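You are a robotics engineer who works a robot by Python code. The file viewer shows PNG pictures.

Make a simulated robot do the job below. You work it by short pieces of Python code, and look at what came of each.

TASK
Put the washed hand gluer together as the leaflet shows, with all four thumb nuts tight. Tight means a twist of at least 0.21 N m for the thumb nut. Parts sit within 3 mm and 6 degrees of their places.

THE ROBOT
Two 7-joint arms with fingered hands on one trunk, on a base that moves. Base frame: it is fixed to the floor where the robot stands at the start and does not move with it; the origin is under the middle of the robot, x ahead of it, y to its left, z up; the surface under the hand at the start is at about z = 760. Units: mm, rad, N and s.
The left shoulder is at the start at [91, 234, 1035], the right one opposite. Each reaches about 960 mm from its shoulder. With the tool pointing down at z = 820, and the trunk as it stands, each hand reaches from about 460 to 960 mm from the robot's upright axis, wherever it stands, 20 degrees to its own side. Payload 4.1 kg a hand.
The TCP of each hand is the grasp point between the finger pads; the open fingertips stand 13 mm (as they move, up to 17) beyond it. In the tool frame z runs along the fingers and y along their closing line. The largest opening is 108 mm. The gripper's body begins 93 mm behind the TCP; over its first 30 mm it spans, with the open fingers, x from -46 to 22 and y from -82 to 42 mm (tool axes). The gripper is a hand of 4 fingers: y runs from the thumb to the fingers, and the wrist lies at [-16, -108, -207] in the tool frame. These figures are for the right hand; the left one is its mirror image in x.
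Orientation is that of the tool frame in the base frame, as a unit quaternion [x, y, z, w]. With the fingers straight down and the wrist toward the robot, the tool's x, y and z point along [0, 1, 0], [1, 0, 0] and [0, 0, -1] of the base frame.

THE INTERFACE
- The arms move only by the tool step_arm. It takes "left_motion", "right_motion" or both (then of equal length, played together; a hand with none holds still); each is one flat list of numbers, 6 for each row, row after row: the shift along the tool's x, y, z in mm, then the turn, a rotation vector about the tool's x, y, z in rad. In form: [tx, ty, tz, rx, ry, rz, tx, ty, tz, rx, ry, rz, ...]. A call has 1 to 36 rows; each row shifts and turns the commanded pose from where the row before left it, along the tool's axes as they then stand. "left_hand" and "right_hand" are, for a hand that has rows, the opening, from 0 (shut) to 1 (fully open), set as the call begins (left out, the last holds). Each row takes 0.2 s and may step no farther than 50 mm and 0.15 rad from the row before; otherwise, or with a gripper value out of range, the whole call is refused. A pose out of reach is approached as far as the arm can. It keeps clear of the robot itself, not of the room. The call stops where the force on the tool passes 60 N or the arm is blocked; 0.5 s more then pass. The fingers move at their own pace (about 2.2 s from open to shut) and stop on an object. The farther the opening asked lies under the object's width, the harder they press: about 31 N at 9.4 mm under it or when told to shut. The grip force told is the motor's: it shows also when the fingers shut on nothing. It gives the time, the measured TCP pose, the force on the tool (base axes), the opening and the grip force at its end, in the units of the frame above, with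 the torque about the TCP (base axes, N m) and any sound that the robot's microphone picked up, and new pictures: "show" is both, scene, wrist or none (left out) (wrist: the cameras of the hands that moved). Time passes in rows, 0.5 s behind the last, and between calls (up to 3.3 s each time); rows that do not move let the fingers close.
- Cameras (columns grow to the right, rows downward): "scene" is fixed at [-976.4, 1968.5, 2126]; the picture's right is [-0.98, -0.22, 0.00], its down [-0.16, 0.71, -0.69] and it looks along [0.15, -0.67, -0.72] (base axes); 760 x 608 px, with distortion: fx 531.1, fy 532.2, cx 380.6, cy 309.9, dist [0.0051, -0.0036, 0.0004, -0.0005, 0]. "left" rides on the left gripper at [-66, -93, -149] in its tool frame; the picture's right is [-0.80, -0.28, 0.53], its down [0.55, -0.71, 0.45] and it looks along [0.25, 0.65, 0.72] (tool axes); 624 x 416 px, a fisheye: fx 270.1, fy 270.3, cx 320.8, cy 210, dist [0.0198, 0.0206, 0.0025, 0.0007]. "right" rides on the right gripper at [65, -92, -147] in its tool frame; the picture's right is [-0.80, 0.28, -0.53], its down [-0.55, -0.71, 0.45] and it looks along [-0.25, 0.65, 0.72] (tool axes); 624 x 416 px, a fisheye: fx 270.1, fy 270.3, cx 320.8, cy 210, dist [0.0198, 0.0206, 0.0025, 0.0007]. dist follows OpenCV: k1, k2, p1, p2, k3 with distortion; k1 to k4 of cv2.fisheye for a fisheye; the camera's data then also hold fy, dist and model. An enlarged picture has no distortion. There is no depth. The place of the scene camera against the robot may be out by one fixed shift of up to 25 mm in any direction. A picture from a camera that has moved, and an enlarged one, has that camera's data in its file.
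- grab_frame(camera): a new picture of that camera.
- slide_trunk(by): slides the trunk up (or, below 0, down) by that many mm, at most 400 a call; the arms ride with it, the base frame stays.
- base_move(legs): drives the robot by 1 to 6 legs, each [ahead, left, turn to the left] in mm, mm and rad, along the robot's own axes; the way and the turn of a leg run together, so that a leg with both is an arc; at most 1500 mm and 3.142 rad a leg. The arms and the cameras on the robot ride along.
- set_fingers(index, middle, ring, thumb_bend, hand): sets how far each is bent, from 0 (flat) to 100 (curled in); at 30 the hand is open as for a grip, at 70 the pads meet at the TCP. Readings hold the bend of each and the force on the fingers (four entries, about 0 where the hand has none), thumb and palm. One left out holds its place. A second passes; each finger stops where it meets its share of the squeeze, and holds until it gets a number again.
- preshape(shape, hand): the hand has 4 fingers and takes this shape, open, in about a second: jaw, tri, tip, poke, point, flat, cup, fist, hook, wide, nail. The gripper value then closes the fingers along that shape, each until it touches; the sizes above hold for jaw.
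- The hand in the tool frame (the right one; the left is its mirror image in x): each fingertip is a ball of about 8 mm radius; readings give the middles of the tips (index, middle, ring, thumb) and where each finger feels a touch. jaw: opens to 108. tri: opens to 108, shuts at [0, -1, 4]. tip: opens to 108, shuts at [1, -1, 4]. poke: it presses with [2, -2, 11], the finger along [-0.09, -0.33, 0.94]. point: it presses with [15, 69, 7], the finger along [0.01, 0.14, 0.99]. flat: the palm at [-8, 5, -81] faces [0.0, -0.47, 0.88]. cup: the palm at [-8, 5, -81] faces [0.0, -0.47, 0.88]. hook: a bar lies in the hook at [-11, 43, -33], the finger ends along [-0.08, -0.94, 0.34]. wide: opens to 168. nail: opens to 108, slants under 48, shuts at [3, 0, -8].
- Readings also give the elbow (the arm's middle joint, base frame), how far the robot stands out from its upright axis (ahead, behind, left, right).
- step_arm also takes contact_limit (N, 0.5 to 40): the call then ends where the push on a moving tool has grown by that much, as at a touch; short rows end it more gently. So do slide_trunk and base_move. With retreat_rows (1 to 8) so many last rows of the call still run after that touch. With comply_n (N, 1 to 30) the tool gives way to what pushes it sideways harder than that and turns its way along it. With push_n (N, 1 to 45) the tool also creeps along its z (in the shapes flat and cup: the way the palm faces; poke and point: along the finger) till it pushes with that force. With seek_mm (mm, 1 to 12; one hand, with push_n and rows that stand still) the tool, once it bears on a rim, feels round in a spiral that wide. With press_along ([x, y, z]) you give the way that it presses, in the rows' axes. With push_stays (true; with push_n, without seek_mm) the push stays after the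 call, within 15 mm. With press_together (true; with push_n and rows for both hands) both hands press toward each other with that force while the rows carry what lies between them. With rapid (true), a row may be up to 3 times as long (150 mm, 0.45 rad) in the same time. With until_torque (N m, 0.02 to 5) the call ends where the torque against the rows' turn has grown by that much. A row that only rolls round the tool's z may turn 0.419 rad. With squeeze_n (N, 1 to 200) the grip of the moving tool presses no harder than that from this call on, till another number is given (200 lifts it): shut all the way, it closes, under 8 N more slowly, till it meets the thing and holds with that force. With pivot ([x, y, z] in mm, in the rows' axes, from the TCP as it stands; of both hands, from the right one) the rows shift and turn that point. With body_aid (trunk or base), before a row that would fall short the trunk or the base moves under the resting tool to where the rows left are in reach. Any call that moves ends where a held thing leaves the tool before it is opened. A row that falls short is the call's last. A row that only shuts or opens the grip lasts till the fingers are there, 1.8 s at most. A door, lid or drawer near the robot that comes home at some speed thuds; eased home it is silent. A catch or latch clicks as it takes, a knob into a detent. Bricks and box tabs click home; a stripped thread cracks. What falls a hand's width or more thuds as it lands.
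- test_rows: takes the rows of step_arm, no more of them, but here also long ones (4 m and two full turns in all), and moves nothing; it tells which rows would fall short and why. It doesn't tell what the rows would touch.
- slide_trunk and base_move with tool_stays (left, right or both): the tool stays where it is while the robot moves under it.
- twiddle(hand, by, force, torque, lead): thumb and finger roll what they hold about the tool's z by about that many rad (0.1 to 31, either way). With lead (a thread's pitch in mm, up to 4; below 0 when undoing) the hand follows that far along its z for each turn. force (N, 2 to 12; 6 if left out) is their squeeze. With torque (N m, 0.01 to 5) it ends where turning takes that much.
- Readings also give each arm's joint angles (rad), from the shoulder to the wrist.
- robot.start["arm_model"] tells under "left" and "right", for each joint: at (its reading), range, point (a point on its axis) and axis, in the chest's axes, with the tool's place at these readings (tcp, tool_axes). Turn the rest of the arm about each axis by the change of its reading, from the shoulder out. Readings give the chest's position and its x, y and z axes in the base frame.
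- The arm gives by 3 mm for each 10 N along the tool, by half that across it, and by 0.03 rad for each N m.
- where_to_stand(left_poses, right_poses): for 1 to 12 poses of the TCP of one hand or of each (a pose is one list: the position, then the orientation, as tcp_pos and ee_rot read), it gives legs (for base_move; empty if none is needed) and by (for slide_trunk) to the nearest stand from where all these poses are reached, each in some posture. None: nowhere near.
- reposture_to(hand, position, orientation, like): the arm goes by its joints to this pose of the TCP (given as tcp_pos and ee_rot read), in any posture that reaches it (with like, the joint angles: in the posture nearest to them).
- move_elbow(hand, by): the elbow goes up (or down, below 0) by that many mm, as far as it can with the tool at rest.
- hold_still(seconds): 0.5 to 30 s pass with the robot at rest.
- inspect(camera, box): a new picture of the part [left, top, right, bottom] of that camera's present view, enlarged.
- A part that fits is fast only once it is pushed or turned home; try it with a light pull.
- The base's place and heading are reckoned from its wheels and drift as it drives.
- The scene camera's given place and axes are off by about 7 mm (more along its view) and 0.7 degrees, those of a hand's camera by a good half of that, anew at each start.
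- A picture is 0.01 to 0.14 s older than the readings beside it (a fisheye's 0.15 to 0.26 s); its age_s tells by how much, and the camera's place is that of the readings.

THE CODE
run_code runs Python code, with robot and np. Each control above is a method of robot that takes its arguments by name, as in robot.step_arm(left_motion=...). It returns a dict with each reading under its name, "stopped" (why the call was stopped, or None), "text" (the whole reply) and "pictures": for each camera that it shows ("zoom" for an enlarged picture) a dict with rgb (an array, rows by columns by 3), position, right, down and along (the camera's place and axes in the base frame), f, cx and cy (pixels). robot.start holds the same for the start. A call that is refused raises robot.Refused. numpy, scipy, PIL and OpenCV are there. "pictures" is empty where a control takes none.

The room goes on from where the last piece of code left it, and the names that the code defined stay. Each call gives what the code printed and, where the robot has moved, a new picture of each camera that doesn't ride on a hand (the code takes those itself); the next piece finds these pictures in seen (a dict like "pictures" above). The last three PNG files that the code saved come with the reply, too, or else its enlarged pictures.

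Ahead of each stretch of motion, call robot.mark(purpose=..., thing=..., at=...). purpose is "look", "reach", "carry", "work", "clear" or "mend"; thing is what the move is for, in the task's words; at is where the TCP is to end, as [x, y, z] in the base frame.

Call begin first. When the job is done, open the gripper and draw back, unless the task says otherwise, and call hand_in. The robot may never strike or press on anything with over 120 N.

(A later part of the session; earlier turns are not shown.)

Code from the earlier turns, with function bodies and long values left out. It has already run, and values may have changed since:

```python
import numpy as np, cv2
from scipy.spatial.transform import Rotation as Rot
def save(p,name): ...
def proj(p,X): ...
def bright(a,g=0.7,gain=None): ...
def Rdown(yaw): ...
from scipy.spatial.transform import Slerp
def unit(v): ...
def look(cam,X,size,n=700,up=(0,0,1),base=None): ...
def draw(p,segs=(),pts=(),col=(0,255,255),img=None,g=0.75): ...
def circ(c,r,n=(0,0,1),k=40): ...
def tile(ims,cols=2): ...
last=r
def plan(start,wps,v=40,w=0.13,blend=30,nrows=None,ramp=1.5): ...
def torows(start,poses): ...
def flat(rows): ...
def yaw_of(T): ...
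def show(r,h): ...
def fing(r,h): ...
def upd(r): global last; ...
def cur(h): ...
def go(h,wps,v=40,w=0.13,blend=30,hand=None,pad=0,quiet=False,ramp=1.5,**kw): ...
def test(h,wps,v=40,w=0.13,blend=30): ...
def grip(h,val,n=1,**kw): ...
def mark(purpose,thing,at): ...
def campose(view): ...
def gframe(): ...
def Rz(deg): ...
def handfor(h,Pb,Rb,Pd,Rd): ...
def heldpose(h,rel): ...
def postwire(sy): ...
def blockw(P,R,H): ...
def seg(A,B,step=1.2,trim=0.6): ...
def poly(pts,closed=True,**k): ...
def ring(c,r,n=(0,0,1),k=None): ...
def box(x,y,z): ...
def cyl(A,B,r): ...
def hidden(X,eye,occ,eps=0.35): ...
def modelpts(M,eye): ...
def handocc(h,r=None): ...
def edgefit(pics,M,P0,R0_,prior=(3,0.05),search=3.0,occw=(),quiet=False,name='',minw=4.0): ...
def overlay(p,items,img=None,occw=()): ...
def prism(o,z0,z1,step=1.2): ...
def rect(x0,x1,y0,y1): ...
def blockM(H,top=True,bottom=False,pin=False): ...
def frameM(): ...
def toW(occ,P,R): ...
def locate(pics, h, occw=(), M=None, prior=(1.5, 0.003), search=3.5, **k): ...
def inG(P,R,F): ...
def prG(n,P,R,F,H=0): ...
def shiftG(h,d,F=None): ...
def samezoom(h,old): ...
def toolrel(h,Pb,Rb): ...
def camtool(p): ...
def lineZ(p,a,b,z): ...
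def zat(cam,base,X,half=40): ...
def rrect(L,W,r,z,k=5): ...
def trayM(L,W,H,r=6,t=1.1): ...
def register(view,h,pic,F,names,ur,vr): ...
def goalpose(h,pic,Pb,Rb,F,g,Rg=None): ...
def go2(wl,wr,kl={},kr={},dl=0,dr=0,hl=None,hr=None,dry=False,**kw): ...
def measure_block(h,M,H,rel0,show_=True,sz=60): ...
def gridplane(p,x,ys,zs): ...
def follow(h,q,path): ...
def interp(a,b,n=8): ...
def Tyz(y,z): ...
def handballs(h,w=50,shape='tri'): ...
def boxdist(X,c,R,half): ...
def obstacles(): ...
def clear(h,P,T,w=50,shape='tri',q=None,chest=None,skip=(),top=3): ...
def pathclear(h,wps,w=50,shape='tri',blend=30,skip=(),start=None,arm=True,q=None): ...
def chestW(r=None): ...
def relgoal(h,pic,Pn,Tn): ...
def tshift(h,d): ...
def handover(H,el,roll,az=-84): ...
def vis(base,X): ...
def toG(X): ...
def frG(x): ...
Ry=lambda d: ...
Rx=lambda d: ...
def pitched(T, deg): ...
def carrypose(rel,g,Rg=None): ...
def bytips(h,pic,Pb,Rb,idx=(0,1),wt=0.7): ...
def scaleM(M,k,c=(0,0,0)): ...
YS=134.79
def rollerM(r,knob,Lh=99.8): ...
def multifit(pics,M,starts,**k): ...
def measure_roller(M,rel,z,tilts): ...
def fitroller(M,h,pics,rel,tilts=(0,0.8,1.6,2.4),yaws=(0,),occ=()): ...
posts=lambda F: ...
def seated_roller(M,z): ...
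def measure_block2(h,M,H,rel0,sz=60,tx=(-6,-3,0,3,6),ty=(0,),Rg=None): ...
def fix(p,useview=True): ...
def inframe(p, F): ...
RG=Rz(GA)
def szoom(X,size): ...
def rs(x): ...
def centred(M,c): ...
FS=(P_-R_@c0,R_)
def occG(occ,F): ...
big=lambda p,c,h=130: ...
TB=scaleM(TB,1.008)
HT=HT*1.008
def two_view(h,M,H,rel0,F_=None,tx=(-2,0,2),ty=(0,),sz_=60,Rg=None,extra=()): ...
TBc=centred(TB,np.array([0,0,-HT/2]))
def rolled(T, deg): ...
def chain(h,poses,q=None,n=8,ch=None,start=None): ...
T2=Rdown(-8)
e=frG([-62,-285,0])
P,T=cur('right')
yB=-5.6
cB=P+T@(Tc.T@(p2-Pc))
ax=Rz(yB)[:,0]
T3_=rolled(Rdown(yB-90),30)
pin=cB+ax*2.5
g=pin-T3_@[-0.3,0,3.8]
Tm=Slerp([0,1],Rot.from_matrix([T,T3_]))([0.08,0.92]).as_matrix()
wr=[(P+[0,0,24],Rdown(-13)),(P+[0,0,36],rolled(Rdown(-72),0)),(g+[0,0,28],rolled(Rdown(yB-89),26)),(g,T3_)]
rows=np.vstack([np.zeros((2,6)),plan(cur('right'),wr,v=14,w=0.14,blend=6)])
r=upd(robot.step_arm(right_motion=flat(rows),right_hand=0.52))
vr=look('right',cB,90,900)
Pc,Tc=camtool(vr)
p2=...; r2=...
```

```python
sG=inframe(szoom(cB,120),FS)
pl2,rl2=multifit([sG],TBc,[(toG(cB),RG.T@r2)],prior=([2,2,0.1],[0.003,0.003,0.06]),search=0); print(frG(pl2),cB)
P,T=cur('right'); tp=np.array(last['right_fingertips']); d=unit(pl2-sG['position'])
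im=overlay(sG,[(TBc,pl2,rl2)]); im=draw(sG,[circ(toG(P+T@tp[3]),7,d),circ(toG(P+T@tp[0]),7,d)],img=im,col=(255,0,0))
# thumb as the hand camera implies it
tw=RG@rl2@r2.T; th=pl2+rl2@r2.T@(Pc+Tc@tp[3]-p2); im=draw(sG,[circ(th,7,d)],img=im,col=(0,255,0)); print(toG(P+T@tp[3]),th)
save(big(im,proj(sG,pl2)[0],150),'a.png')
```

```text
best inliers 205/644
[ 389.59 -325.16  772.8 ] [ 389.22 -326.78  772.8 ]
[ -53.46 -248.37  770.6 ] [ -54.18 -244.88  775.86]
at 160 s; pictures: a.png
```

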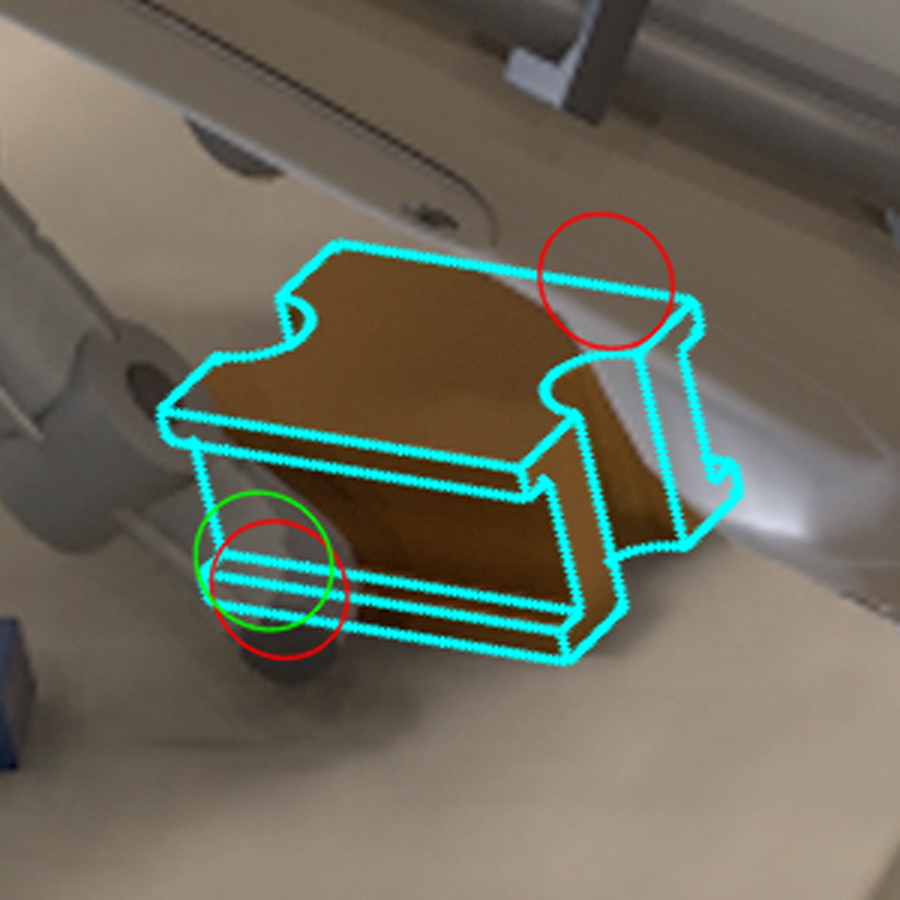

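```python
P,T=cur('right')
rows=np.vstack([torows((P,T),[(P+[0,0,-2.0]+T[:,1]*0.5,T)]),np.zeros((7,6))])
r=upd(robot.step_arm(right_motion=flat(rows),right_hand=0.0,squeeze_n=14)); show(r,'right'); fing(r,'right')
vr=look('right',cB,90,900); Pc,Tc=camtool(vr)
p2,r2=multifit([vr],TBc,[(cB,Rz(yB+90+t)@Rx(90)) for t in (-3,0,3)],prior=(2,[0.03,0.03,0.04]),search=4,depth=1,occw=handocc('right')); print(p2,'in tool',Tc.T@(p2-Pc),np.degrees(np.arctan2(r2[1,2],r2[0,2])),r2[:,1])
save(tile([overlay(vr,[(TBc,p2,r2)],occw=handocc('right')),cv2.resize(bright(szoom(cB,120))[:,76:683],(900,900))]),'a.png')
```

```text
t 161.9 right P [ 392.9 -329.5  774.5] yaw -95.56 z-axis [-0.495, 0.047, -0.868] w 28.8 grip 6.9 F [0.1, -0.6, 0.5] M [-0.06, 0.03, -0.01] | stopped: None
   > right joints allow a turn about the tool's z of: [4.014, -2.094]
   tips [[0.5, 18.1, 4.3], [-9.6, -4.1, -54.9], [-27.3, -7.6, -63.4], [-1.5, -24.1, 2.7]] ff [7.2, 0.0, 0.0, 0.1, 6.2, 0.1] bend [62.0, 95.0, 97.0, 58.0] q [1.691, 0.979, -1.988, 1.611, -1.25, 1.806, -0.738]
best inliers 242/368
[ 390.3  -327.22  770.72] in tool [-1.94 -0.07  5.91] -5.396346323540065 [-0.01 -0.01  1.  ]
at 162 s; pictures: scene, a.png
```

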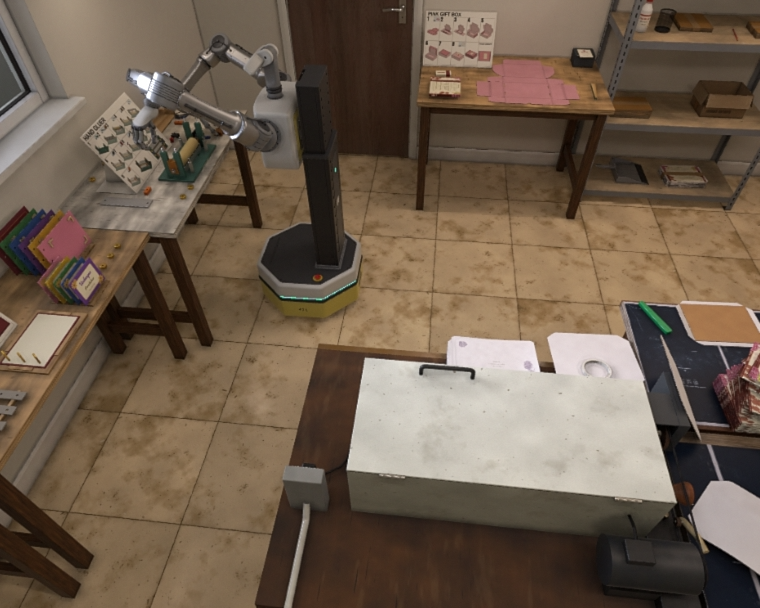

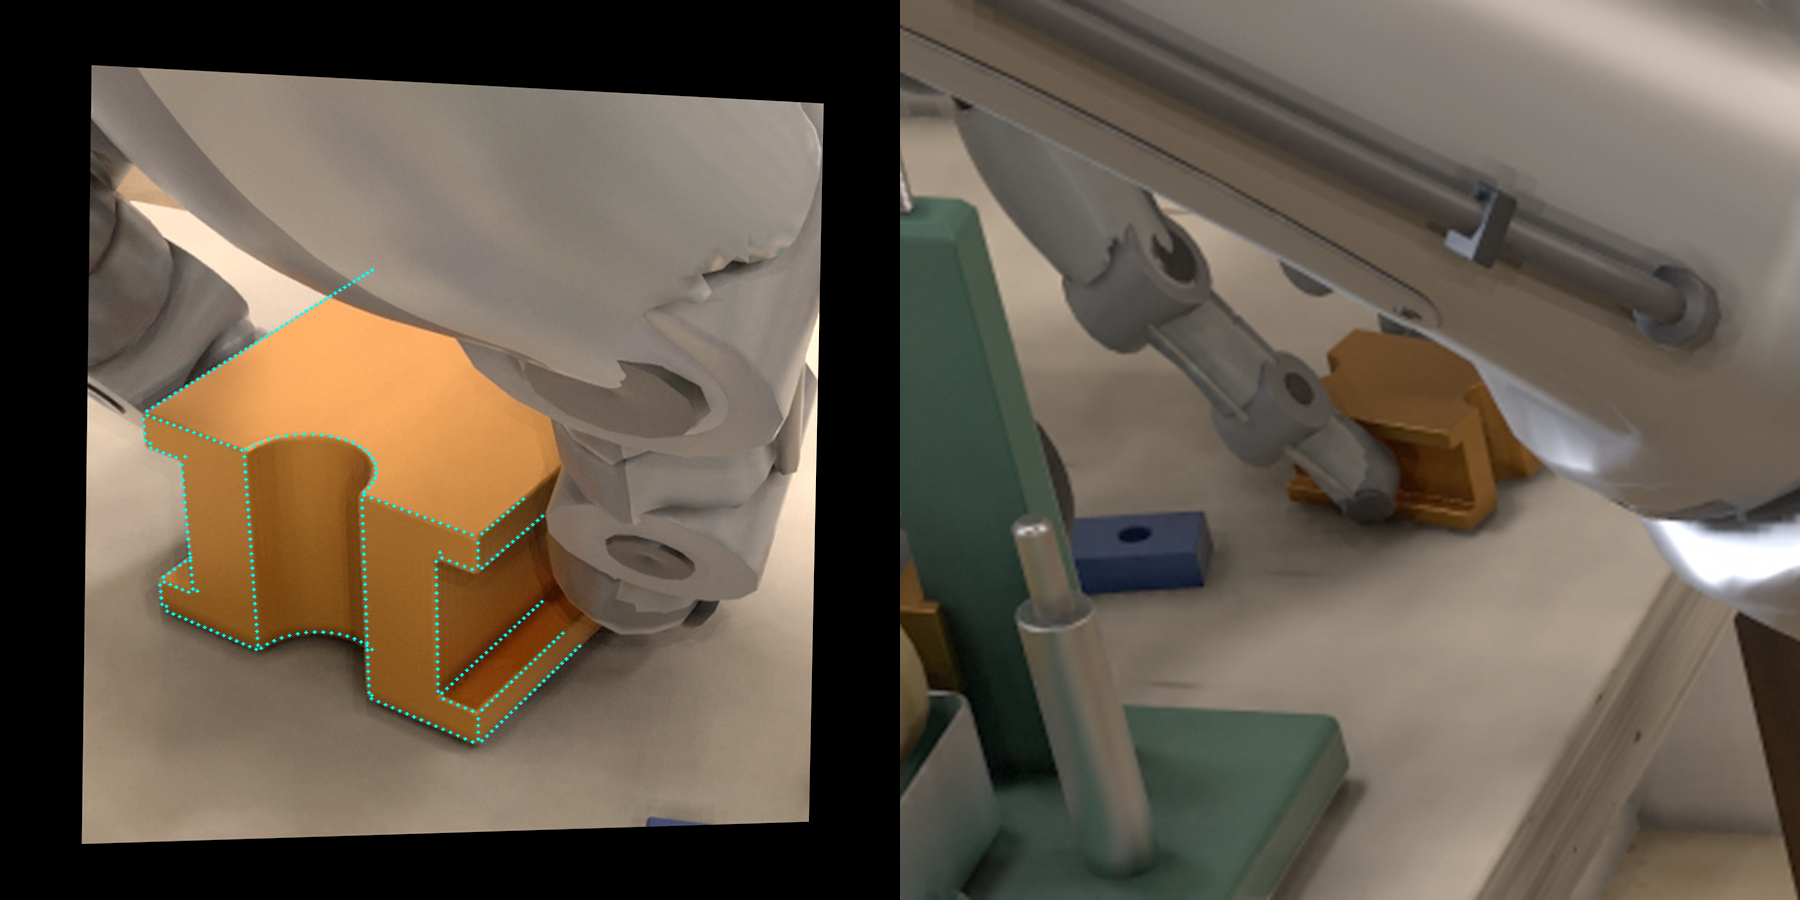

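```python
P,T=cur('right'); pv=np.array([-0.5,-3,3.5]); pin=P+T@pv; print(pin)
def about(pin,T_,pv): return pin-T_@pv,T_
wr=[about(pin+[0,0,h_],rolled(T,-a_),pv) for a_,h_ in ((0,2),(10,11),(30,20),(60,22),(80,20),(90,17))]
pathclear('right',wr,w=28,shape='tip',blend=3); test('right',wr,blend=3)
mark('mend','tall brown block',wr[-1][0])
r=go('right',wr,v=8,w=0.13,blend=3,pad=1,ramp=2.5); fing(r,'right')
P,T=cur('right'); cB=P+T@pv-[0,0,2.5]
vr=look('right',cB,90,900); Pc,Tc=camtool(vr)
p2,r2=multifit([vr],TBc,[(cB,Rz(yB+90)@Rx(t)) for t in (-12,-8,-4,0,4,8,12)],prior=(2,0.04),search=4,depth=2,occw=handocc('right')); print(p2,'in tool',Tc.T@(p2-Pc),Rot.from_matrix(Rz(yB+90).T@r2).as_rotvec(degrees=True))
save(tile([overlay(vr,[(TBc,p2,r2)],occw=handocc('right')),cv2.resize(bright(szoom(cB,120))[:,76:683],(900,900))]),'a.png')
```

```text
[ 391.03 -326.31  771.71]
clearance [(0.2, 'table', 0, [393.0, -330.0, 774.0]), (25.7, 'stud+1-1', 61, [393.0, -330.0, 774.0]), (33.8, 'post+1-1', 61, [393.0, -330.0, 774.0]), (38.9, 'stud-1-1', 55, [392.0, -329.0, 792.0])] margin 0.16 err 0.0
every row is in reach
right fingertips at the last pose, as now bent (base frame): [[391.0, -346.0, 790.0], [338.0, -319.0, 810.0], [322.0, -314.0, 799.0], [394.0, -304.0, 788.0]]
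t 166.3 right P [ 388.9 -328.7  790.6] yaw -95.46 z-axis [0.861, -0.085, -0.501] w 25.5 grip 14.0 F [0.5, 0.4, -3.0] M [0.0, 0.02, -0.02] | stopped: None
   > right joints allow a turn about the tool's z of: [2.618, -0.524]
   rows 16 err [ 0.94  0.32 -0.29] [-3.7  4.9  1.8]
   tips [[-0.5, 17.9, 3.9], [-9.0, -3.1, -62.9], [-27.2, -4.3, -70.9], [-0.4, -22.4, 2.5]] ff [13.4, 0.1, 0.0, 0.0, 13.7, 0.1] bend [62.0, 100.0, 100.0, 58.0] q [1.824, 0.572, -2.262, 2.351, -2.058, 1.874, 1.244]
best inliers 252/325
[ 391.6  -325.58  785.96] in tool [-2.42 -0.99  5.34] [-5.72 -0.64  2.91]
at 166 s; pictures: scene, a.png
```

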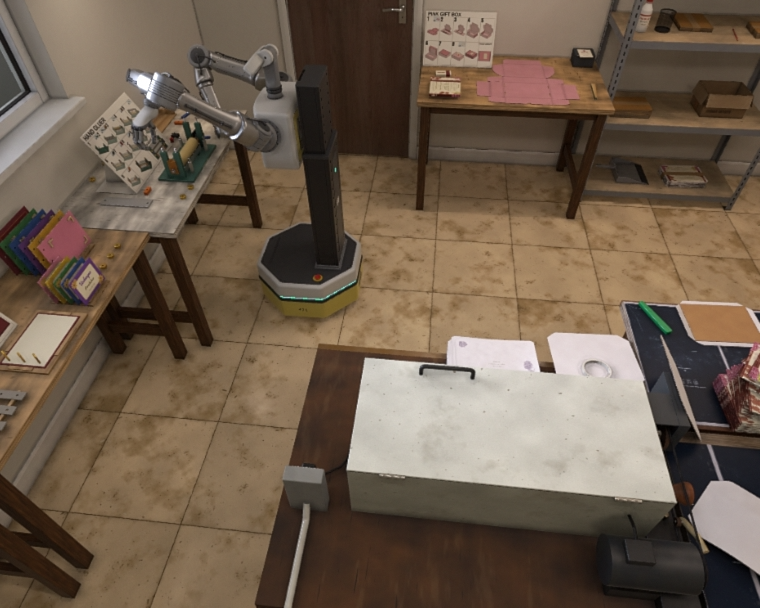

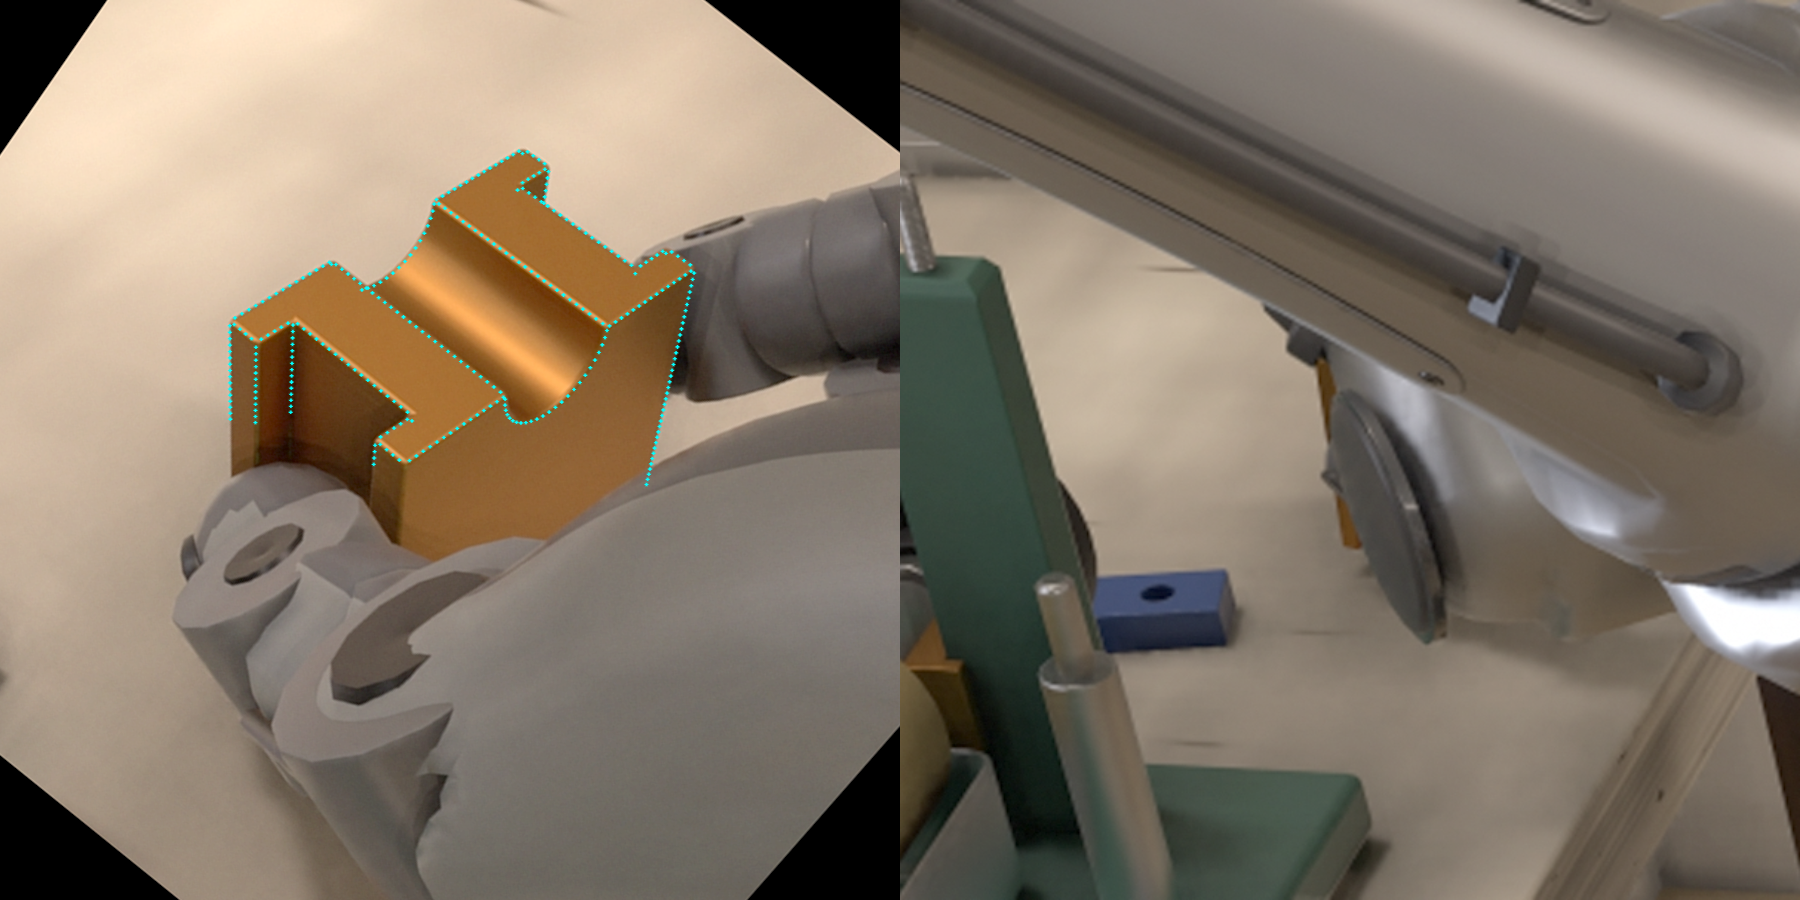

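```python
P,T=cur('right'); pin=P+T@pv
wr=[about(pin+[0,0,-1],rolled(T,5),pv),about(pin+[0,0,-7],rolled(T,5),pv)]
mark('mend','tall brown block',wr[-1][0])
r=go('right',wr,v=2.5,w=0.06,blend=0.5,contact_limit=4); fing(r,'right')
P,T=cur('right'); cB=P+T@pv-[0,0,2.5]
vr=look('right',cB,90,900); Pc,Tc=camtool(vr)
p2,r2=multifit([vr],TBc,[(cB,Rz(yB+90)@Rx(t)) for t in (-4,0,4)],prior=(2,0.04),search=4,depth=2,occw=handocc('right')); print(p2,'in tool',Tc.T@(p2-Pc),Rot.from_matrix(Rz(yB+90).T@r2).as_rotvec(degrees=True))
save(overlay(vr,[(TBc,p2,r2)],occw=handocc('right')),'a.png')
```

```text
t 168.2 right P [ 389.2 -327.8  786.5] yaw -95.44 z-axis [0.814, -0.078, -0.575] w 25.5 grip 14.2 F [0.5, -0.3, 0.3] M [-0.05, -0.01, 0.02] | stopped: stopped in row 6 (right hand): the force on the tool changed by as much as was asked; the commanded pose now lies on the row's line, as far along as the tool got
   > right joints allow a turn about the tool's z of: [2.793, -0.698]
   > stopped in row 6 (right hand): the force on the tool changed by as much as was asked; the commanded pose now lies on the row's line, as far along as the tool got
   rows 6 err [0.1  0.92 2.67] [4.8 0.2 0.3]
   tips [[-0.5, 17.0, 4.7], [-9.0, -3.1, -62.9], [-27.2, -4.3, -70.9], [-0.4, -22.4, 2.5]] ff [14.4, 0.0, 0.1, 0.0, 14.3, 0.0] bend [62.0, 100.0, 100.0, 58.0] q [1.848, 0.616, -2.25, 2.349, -2.042, 1.801, 1.147]
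best inliers 228/315
[ 390.34 -324.88  781.65] in tool [-2.21 -1.03  5.29] [-0.26  0.04  2.99]
at 168 s; pictures: scene, a.png
```

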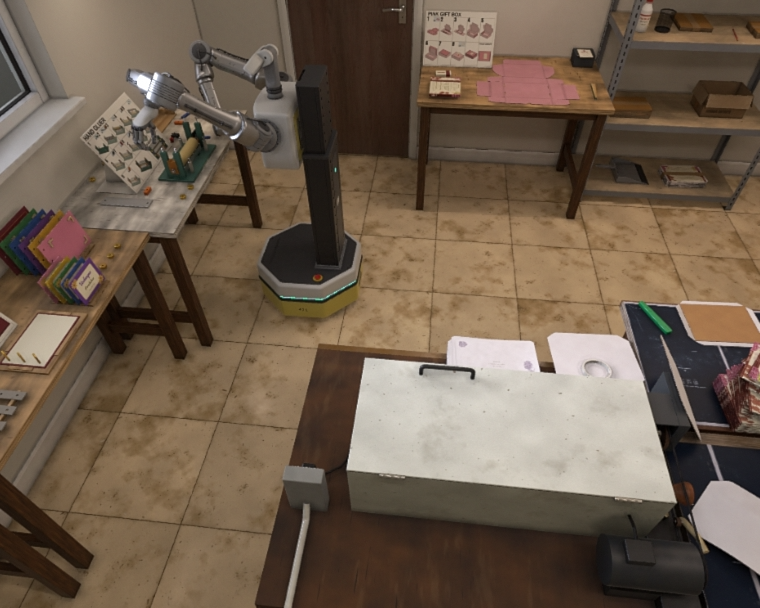

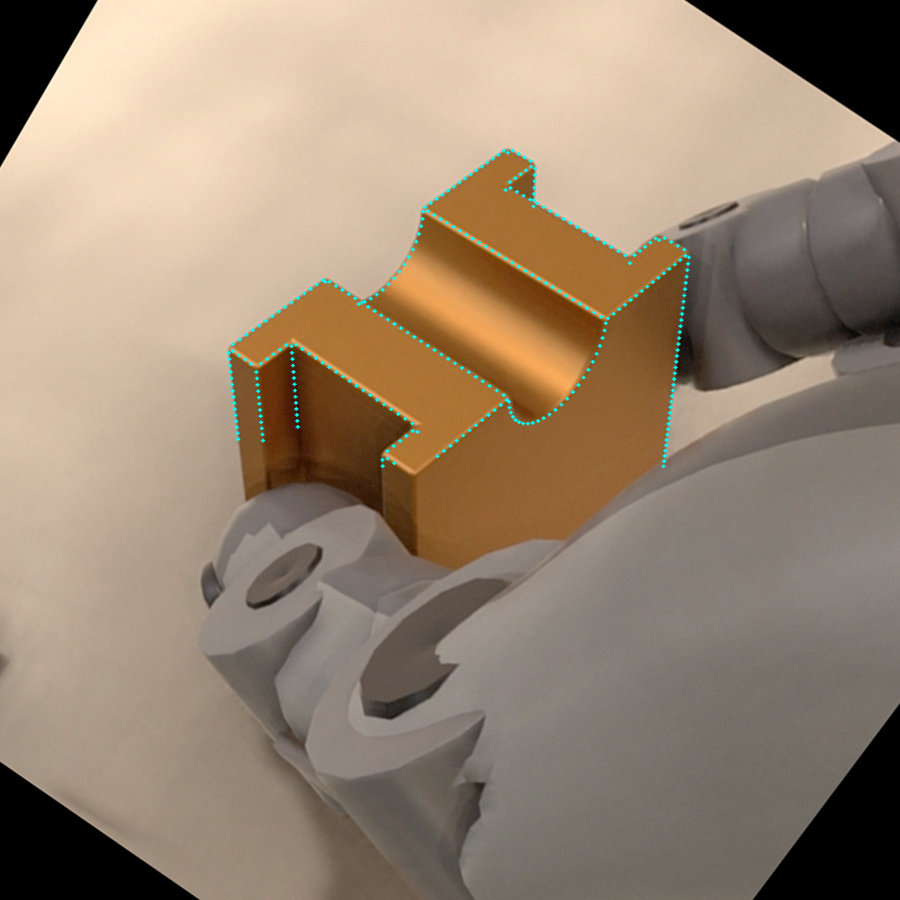

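```python
P,T=cur('right'); cB=P+T@(Tc.T@(p2-Pc)); cB[:2]-=(T@[-0.35,0.5,0.79])[:2]*2.5; topB=np.r_[cB[:2],805.3]; yB=-2.6; print(topB)
Tt=pitched(Rdown(yB),2); g=topB+[0,0,26]
wr=[(P+[0,0,32],rolled(T,10)),(g+[0,0,6],rolled(Rdown(-60),-15)),(g,Tt)]
pathclear('right',wr,w=60,shape='tip',blend=8); test('right',wr,blend=8)
rows=np.vstack([np.zeros((3,6)),plan(cur('right'),wr,v=16,w=0.145,blend=8),np.zeros((0,6))]); print(len(rows))
mark('mend','tall brown block',g)
r=upd(robot.step_arm(right_motion=flat(rows),right_hand=0.58)); show(r,'right')
if not r['stopped']:
    r=upd(robot.preshape(shape='jaw',hand='right')); fing(r,'right')
vr=look('right',topB-[0,0,20],85,900); Pc,Tc=camtool(vr)
Pt,Rt=multifit(vr,TB,[(topB,Rz(yB+90+d)) for d in (-3,0,3)],prior=(2,[0.002,0.002,0.04]),search=4,depth=2,occw=handocc('right'))
print(Pt,np.degrees(np.arctan2(Rt[1,0],Rt[0,0]))-90,'tool',Pc,cur('right')[0])
sG=inframe(szoom(topB-[0,0,20],120),FS)
pt,rt=edgefit(sG,TB,toG(np.r_[Pt[:2],805.3]),RG.T@Rt,prior=([2,2,0.1],[0.002,0.002,0.04]),search=4); print(frG(pt))
save(tile([overlay(vr,[(TB,Pt,Rt)]),cv2.resize(overlay(sG,[(TB,pt,rt)])[:,76:683],(900,900))]),'a.png')
```

```text
[ 391.35 -325.72  805.3 ]
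clearance [(11.6, 'table', 25, [389.0, -328.0, 786.0]), (59.6, 'base', 40, [389.0, -328.0, 786.0]), (68.1, 'post-1-1', 57, [389.0, -328.0, 793.0]), (70.1, 'stud-1-1', 57, [389.0, -328.0, 810.0])] margin 0.09 err 0.0
every row is in reach
right fingertips at the last pose, as now bent (base frame): [[409.0, -327.0, 827.0], [386.0, -335.0, 894.0], [384.0, -353.0, 902.0], [369.0, -326.0, 827.0]]
19
t 174.3 right P [ 392.4 -326.6  830. ] yaw -2.91 z-axis [0.034, -0.004, -0.999] w 63.9 grip 0.1 F [1.1, -0.1, 0.0] M [0.01, 0.01, -0.02] | stopped: None
   > right joints allow a turn about the tool's z of: [5.236, -0.524]
   tips [[8.1, 61.2, 3.6], [-9.8, 58.4, 4.7], [-27.5, 56.3, 1.8], [-7.9, -59.6, 2.0]] ff [0.0, 0.0, 0.0, 0.0, 0.0, 0.0] bend [30.0, 33.0, 35.0, 33.0] q [2.124, 1.482, -2.187, 2.4, -2.154, 1.014, -1.471]
best inliers 354/556
[ 389.88 -324.69  805.72] -2.600931945857411 tool [ 392.33 -325.07  830.43] [ 392.3 -325.7  830.1]
 shift [ 0.1   0.93 -0.  ] sd [0.12 0.21 0.1 ] turn deg [ 0.04  0.01 -1.8 ] sd [0.1  0.09 0.26] inl 268/643
[ 389.88 -323.76  805.3 ]
at 175 s; pictures: scene, a.png
```

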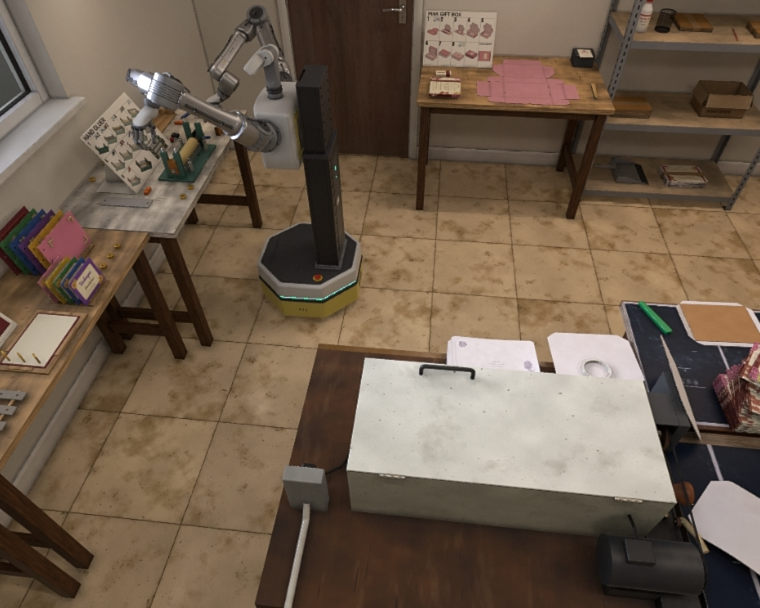

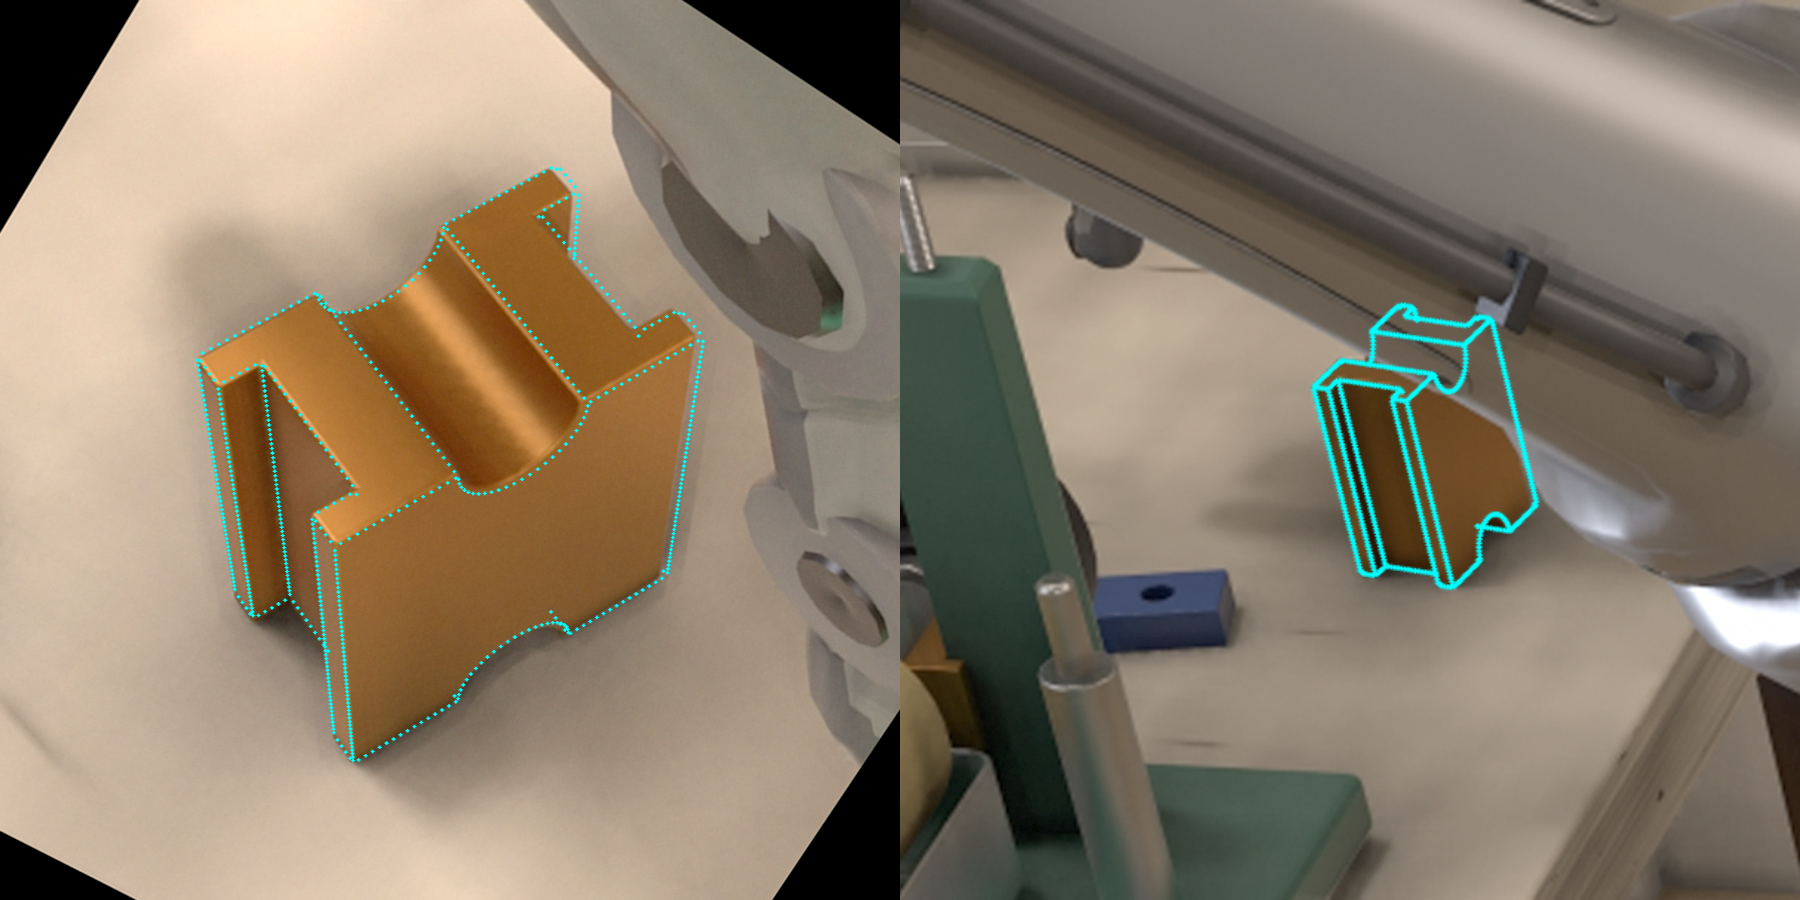

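```python
topB=np.array([389.9,-324.6,805.3]); Tt=pitched(Rdown(-2.6),3.5); Pg=topB-[0,0,14]-Tt[:,0]*0.2+Rz(-2.6)[:,0]*0.8
gr=relgoal('right',vr,Pg,Tt); mark('mend','tall brown block',gr[0])
r=go('right',[gr],v=8,hand=0.36,pad=0); fing(r,'right')
if not r['stopped']:
    r=grip('right',0.12,n=6,squeeze_n=18)
def inhand(h,M,rel,Rs,size=85,dz=18,nm='a.png',**k):
    P,T=cur(h); v=look(h,P+T@np.array(rel)-[0,0,dz],size,900); Pc,Tc=camtool(v)
    Pt,Rt=multifit(v,M,[(Pc+Tc@np.array(rel),R) for R in Rs],prior=(2,0.04),search=3,depth=2,occw=handocc(h),**k)
    print('in tool',np.round(Tc.T@(Pt-Pc),2),'rot vs first',np.round(Rot.from_matrix(Rs[0].T@Rt).as_rotvec(degrees=True),2))
    if nm: save(overlay(v,[(M,Pt,Rt)],occw=handocc(h)),nm)
    return v,Pt,Rt,(Tc.T@(Pt-Pc),Tc.T@Rt)
v,Pt,Rt,rel=inhand('right',TB,[0,0,-14],[Rz(87.4)@Rx(t) for t in (0,-4,4)])
```

```text
t 177.1 right P [ 390.  -324.8  791.4] yaw -2.51 z-axis [0.061, -0.003, -0.998] w 38.3 grip 0.0 F [-0.8, 0.4, -0.2] M [-0.02, -0.02, 0.02] | stopped: None
   > right joints allow a turn about the tool's z of: [5.236, -0.698]
   rows 7 err [-0.69  0.74  0.43] [1.7 1.  2.4]
   tips [[7.9, 27.1, 4.3], [-10.7, 27.2, 3.4], [-27.1, 28.2, 0.4], [-0.9, -27.0, 3.3]] ff [0.0, 0.1, 0.1, 0.1, 0.1, 0.1] bend [56.0, 56.0, 55.0, 56.0] q [1.984, 1.421, -2.155, 2.44, -2.346, 1.047, -1.307]
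t 179.6 right P [ 390.1 -324.9  791.1] yaw -2.51 z-axis [0.061, -0.003, -0.998] w 19.4 grip 17.3 F [-0.8, 0.2, -0.8] M [-0.01, 0.01, 0.0] | stopped: None
   > right joints allow a turn about the tool's z of: [5.236, -0.698]
   tips [[7.7, 16.2, 3.9], [-10.3, 16.9, 3.7], [-27.5, 11.8, -0.1], [0.1, -17.4, 1.6]] ff [9.6, 4.8, 0.0, 0.1, 14.6, 0.0] bend [64.0, 63.0, 67.0, 62.0] q [1.984, 1.421, -2.155, 2.44, -2.347, 1.047, -1.307]
best inliers 297/459
in tool [ -0.64   1.04 -14.12] rot vs first [0.26 0.1  1.14]
at 180 s; pictures: scene, a.png
```

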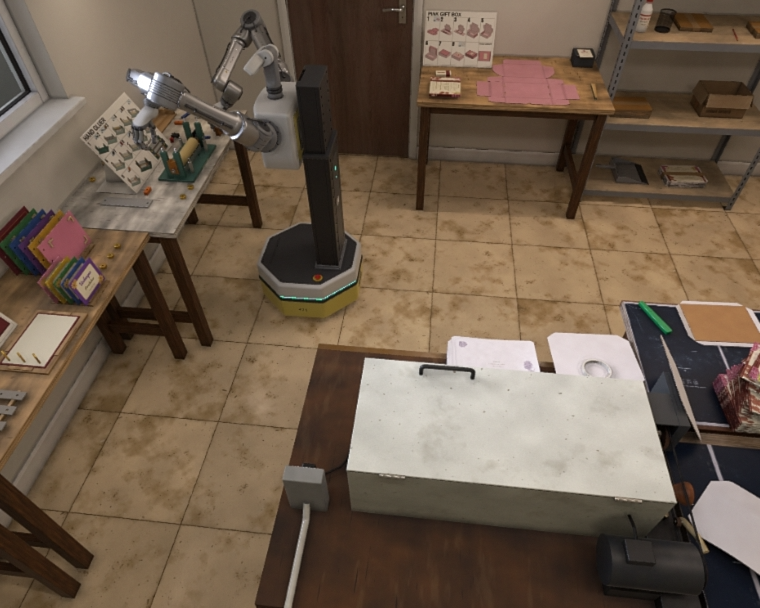

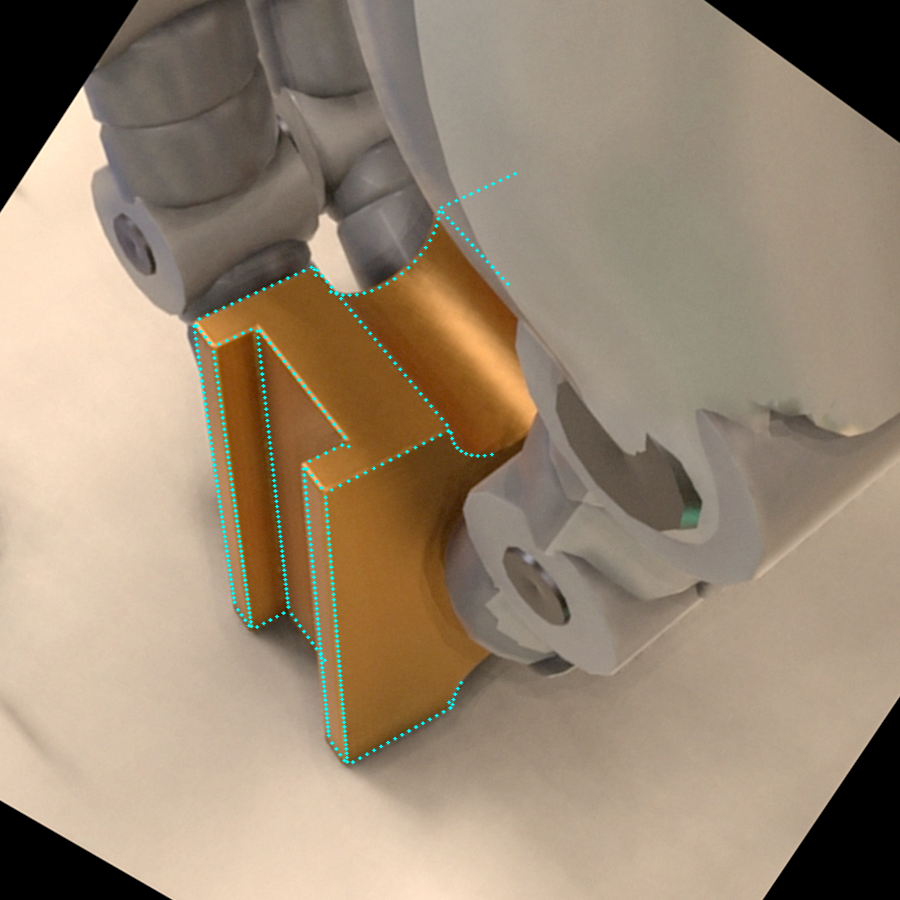

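```python
P,T=cur('right'); gA=carrypose(rel,[0,-YS,901.5+HT]); print(yaw_of(gA[1]))
sl=Slerp([0,1],Rot.from_matrix([T,gA[1]]))
w1=(P+[0,0,14],sl(0.05).as_matrix())
mark('carry','tall brown block',gA[0])
r=go('right',[w1],v=5,pad=1); fing(r,'right')
v,Pt,Rt,rel=inhand('right',TB,rel[0],[cur('right')[1]@rel[1]@Rx(t) for t in (0,-4,4)])
```

```text
-84.9283627331193
t 181.3 right P [ 390.6 -325.9  805.6] yaw -6.16 z-axis [0.065, -0.009, -0.998] w 19.4 grip 18.1 F [0.8, 0.3, -3.0] M [-0.01, -0.03, 0.0] | stopped: None
   > right joints allow a turn about the tool's z of: [5.061, -0.698]
   rows 6 err [ 0.5 -1.   0.5] [-2.4 -3.9  8.2]
   tips [[7.7, 16.2, 3.9], [-10.3, 16.9, 3.7], [-27.5, 11.8, -0.1], [0.1, -17.4, 1.6]] ff [9.4, 5.0, 0.0, 0.0, 14.4, 0.0] bend [64.0, 63.0, 67.0, 62.0] q [2.018, 1.417, -2.136, 2.44, -2.279, 1.105, -1.283]
best inliers 344/465
in tool [ -0.43   1.13 -13.68] rot vs first [ 0.22  0.07 -0.66]
at 181 s; pictures: scene, a.png
```

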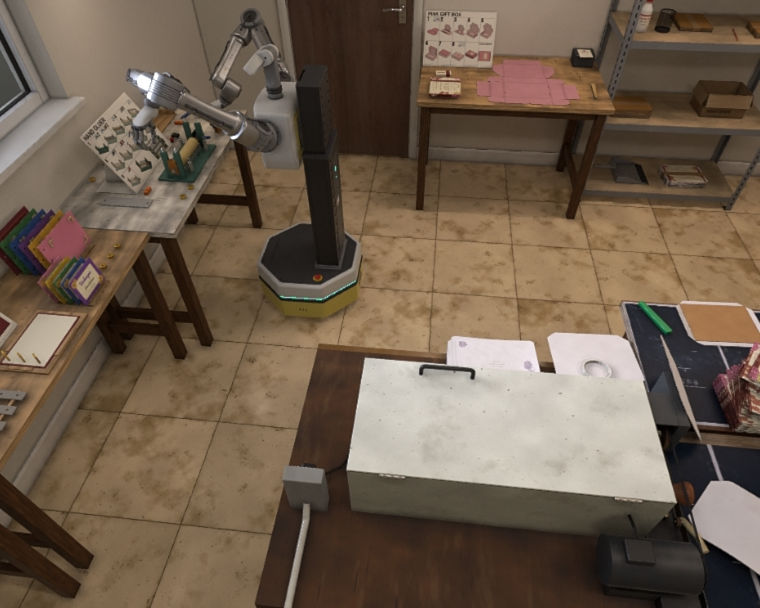

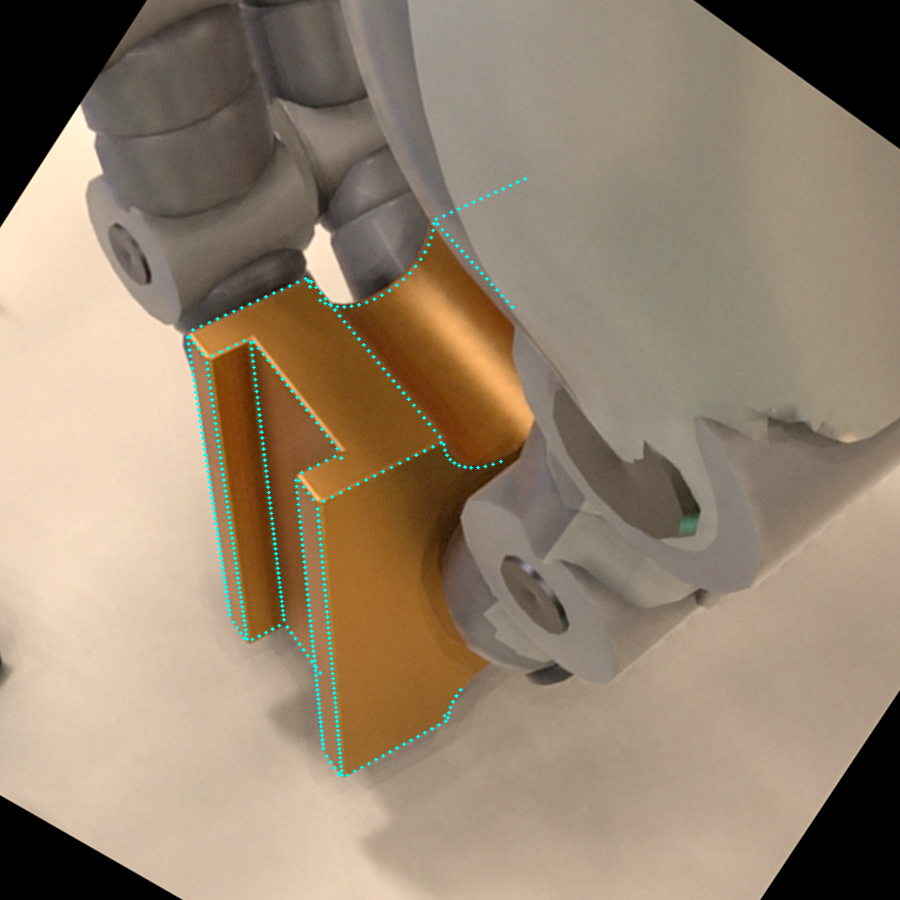

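```python
P,T=cur('right'); gA=carrypose(rel,[0,-YS,901.5+HT])
Tm=Slerp([0,1],Rot.from_matrix([T,gA[1]]))([0.2,0.7]).as_matrix()
wr=[(frG([-55,-270,870]),Tm[0]),(frG([-25,-205,962]),Tm[1]),(gA[0]+[0,0,28],gA[1]),gA]
pathclear('right',wr,w=20,shape='jaw',blend=[25,35,14])
mark('carry','tall brown block',gA[0])
r=go('right',wr,v=24,w=0.12,blend=[25,35,14],pad=1,ramp=2.5); fing(r,'right')
if not r['stopped']: vb,Pb,Rb,F=two_view('right',TB,HT,rel[0],tx=(-3,0,3))
```

```text
clearance [(11.4, 'stud-1-1', 20, [434.0, -171.0, 936.0]), (18.2, 'stud+1-1', 0, [434.0, -171.0, 936.0]), (26.0, 'post-1-1', 20, [434.0, -171.0, 936.0]), (26.6, 'post+1-1', 0, [434.0, -171.0, 936.0])] margin 0.08 err 0.0
t 185.9 right P [ 434.1 -170.4  935.7] yaw -84.94 z-axis [0.003, -0.072, -0.997] w 19.4 grip 17.9 F [-0.6, 0.3, -2.5] M [0.0, 0.0, -0.01] | stopped: None
   > right joints allow a turn about the tool's z of: [3.665, -2.443]
   rows 17 err [-0.37  0.47 -0.46] [ -2.5   4.  -10.3]
   tips [[7.7, 16.2, 3.9], [-10.3, 16.9, 3.7], [-27.5, 11.8, -0.1], [0.1, -17.4, 1.6]] ff [9.4, 5.0, 0.0, 0.0, 14.4, 0.1] bend [64.0, 63.0, 67.0, 62.0] q [2.161, 0.716, -1.974, 1.662, -1.223, 1.782, -0.464]
best inliers 371/448
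frame shift [-1.53 -0.04  0.63] sd [0.07 0.23 0.33] turn deg [0.12 0.02 0.05] sd [0.11 0.04 0.07] inl 507/831
hand view in G [   0.88 -132.92  945.8 ] foot [   1.19 -133.1   901.96] rotvec deg [-0.24 -0.4   0.03]
best inliers 509/955
two views in G [   0.34 -134.21  944.31] foot [   0.67 -134.31  900.46] rotvec deg [-0.13 -0.42  0.66]
in tool [ -1.09   2.07 -12.02]
at 186 s; pictures: scene, a.png
```

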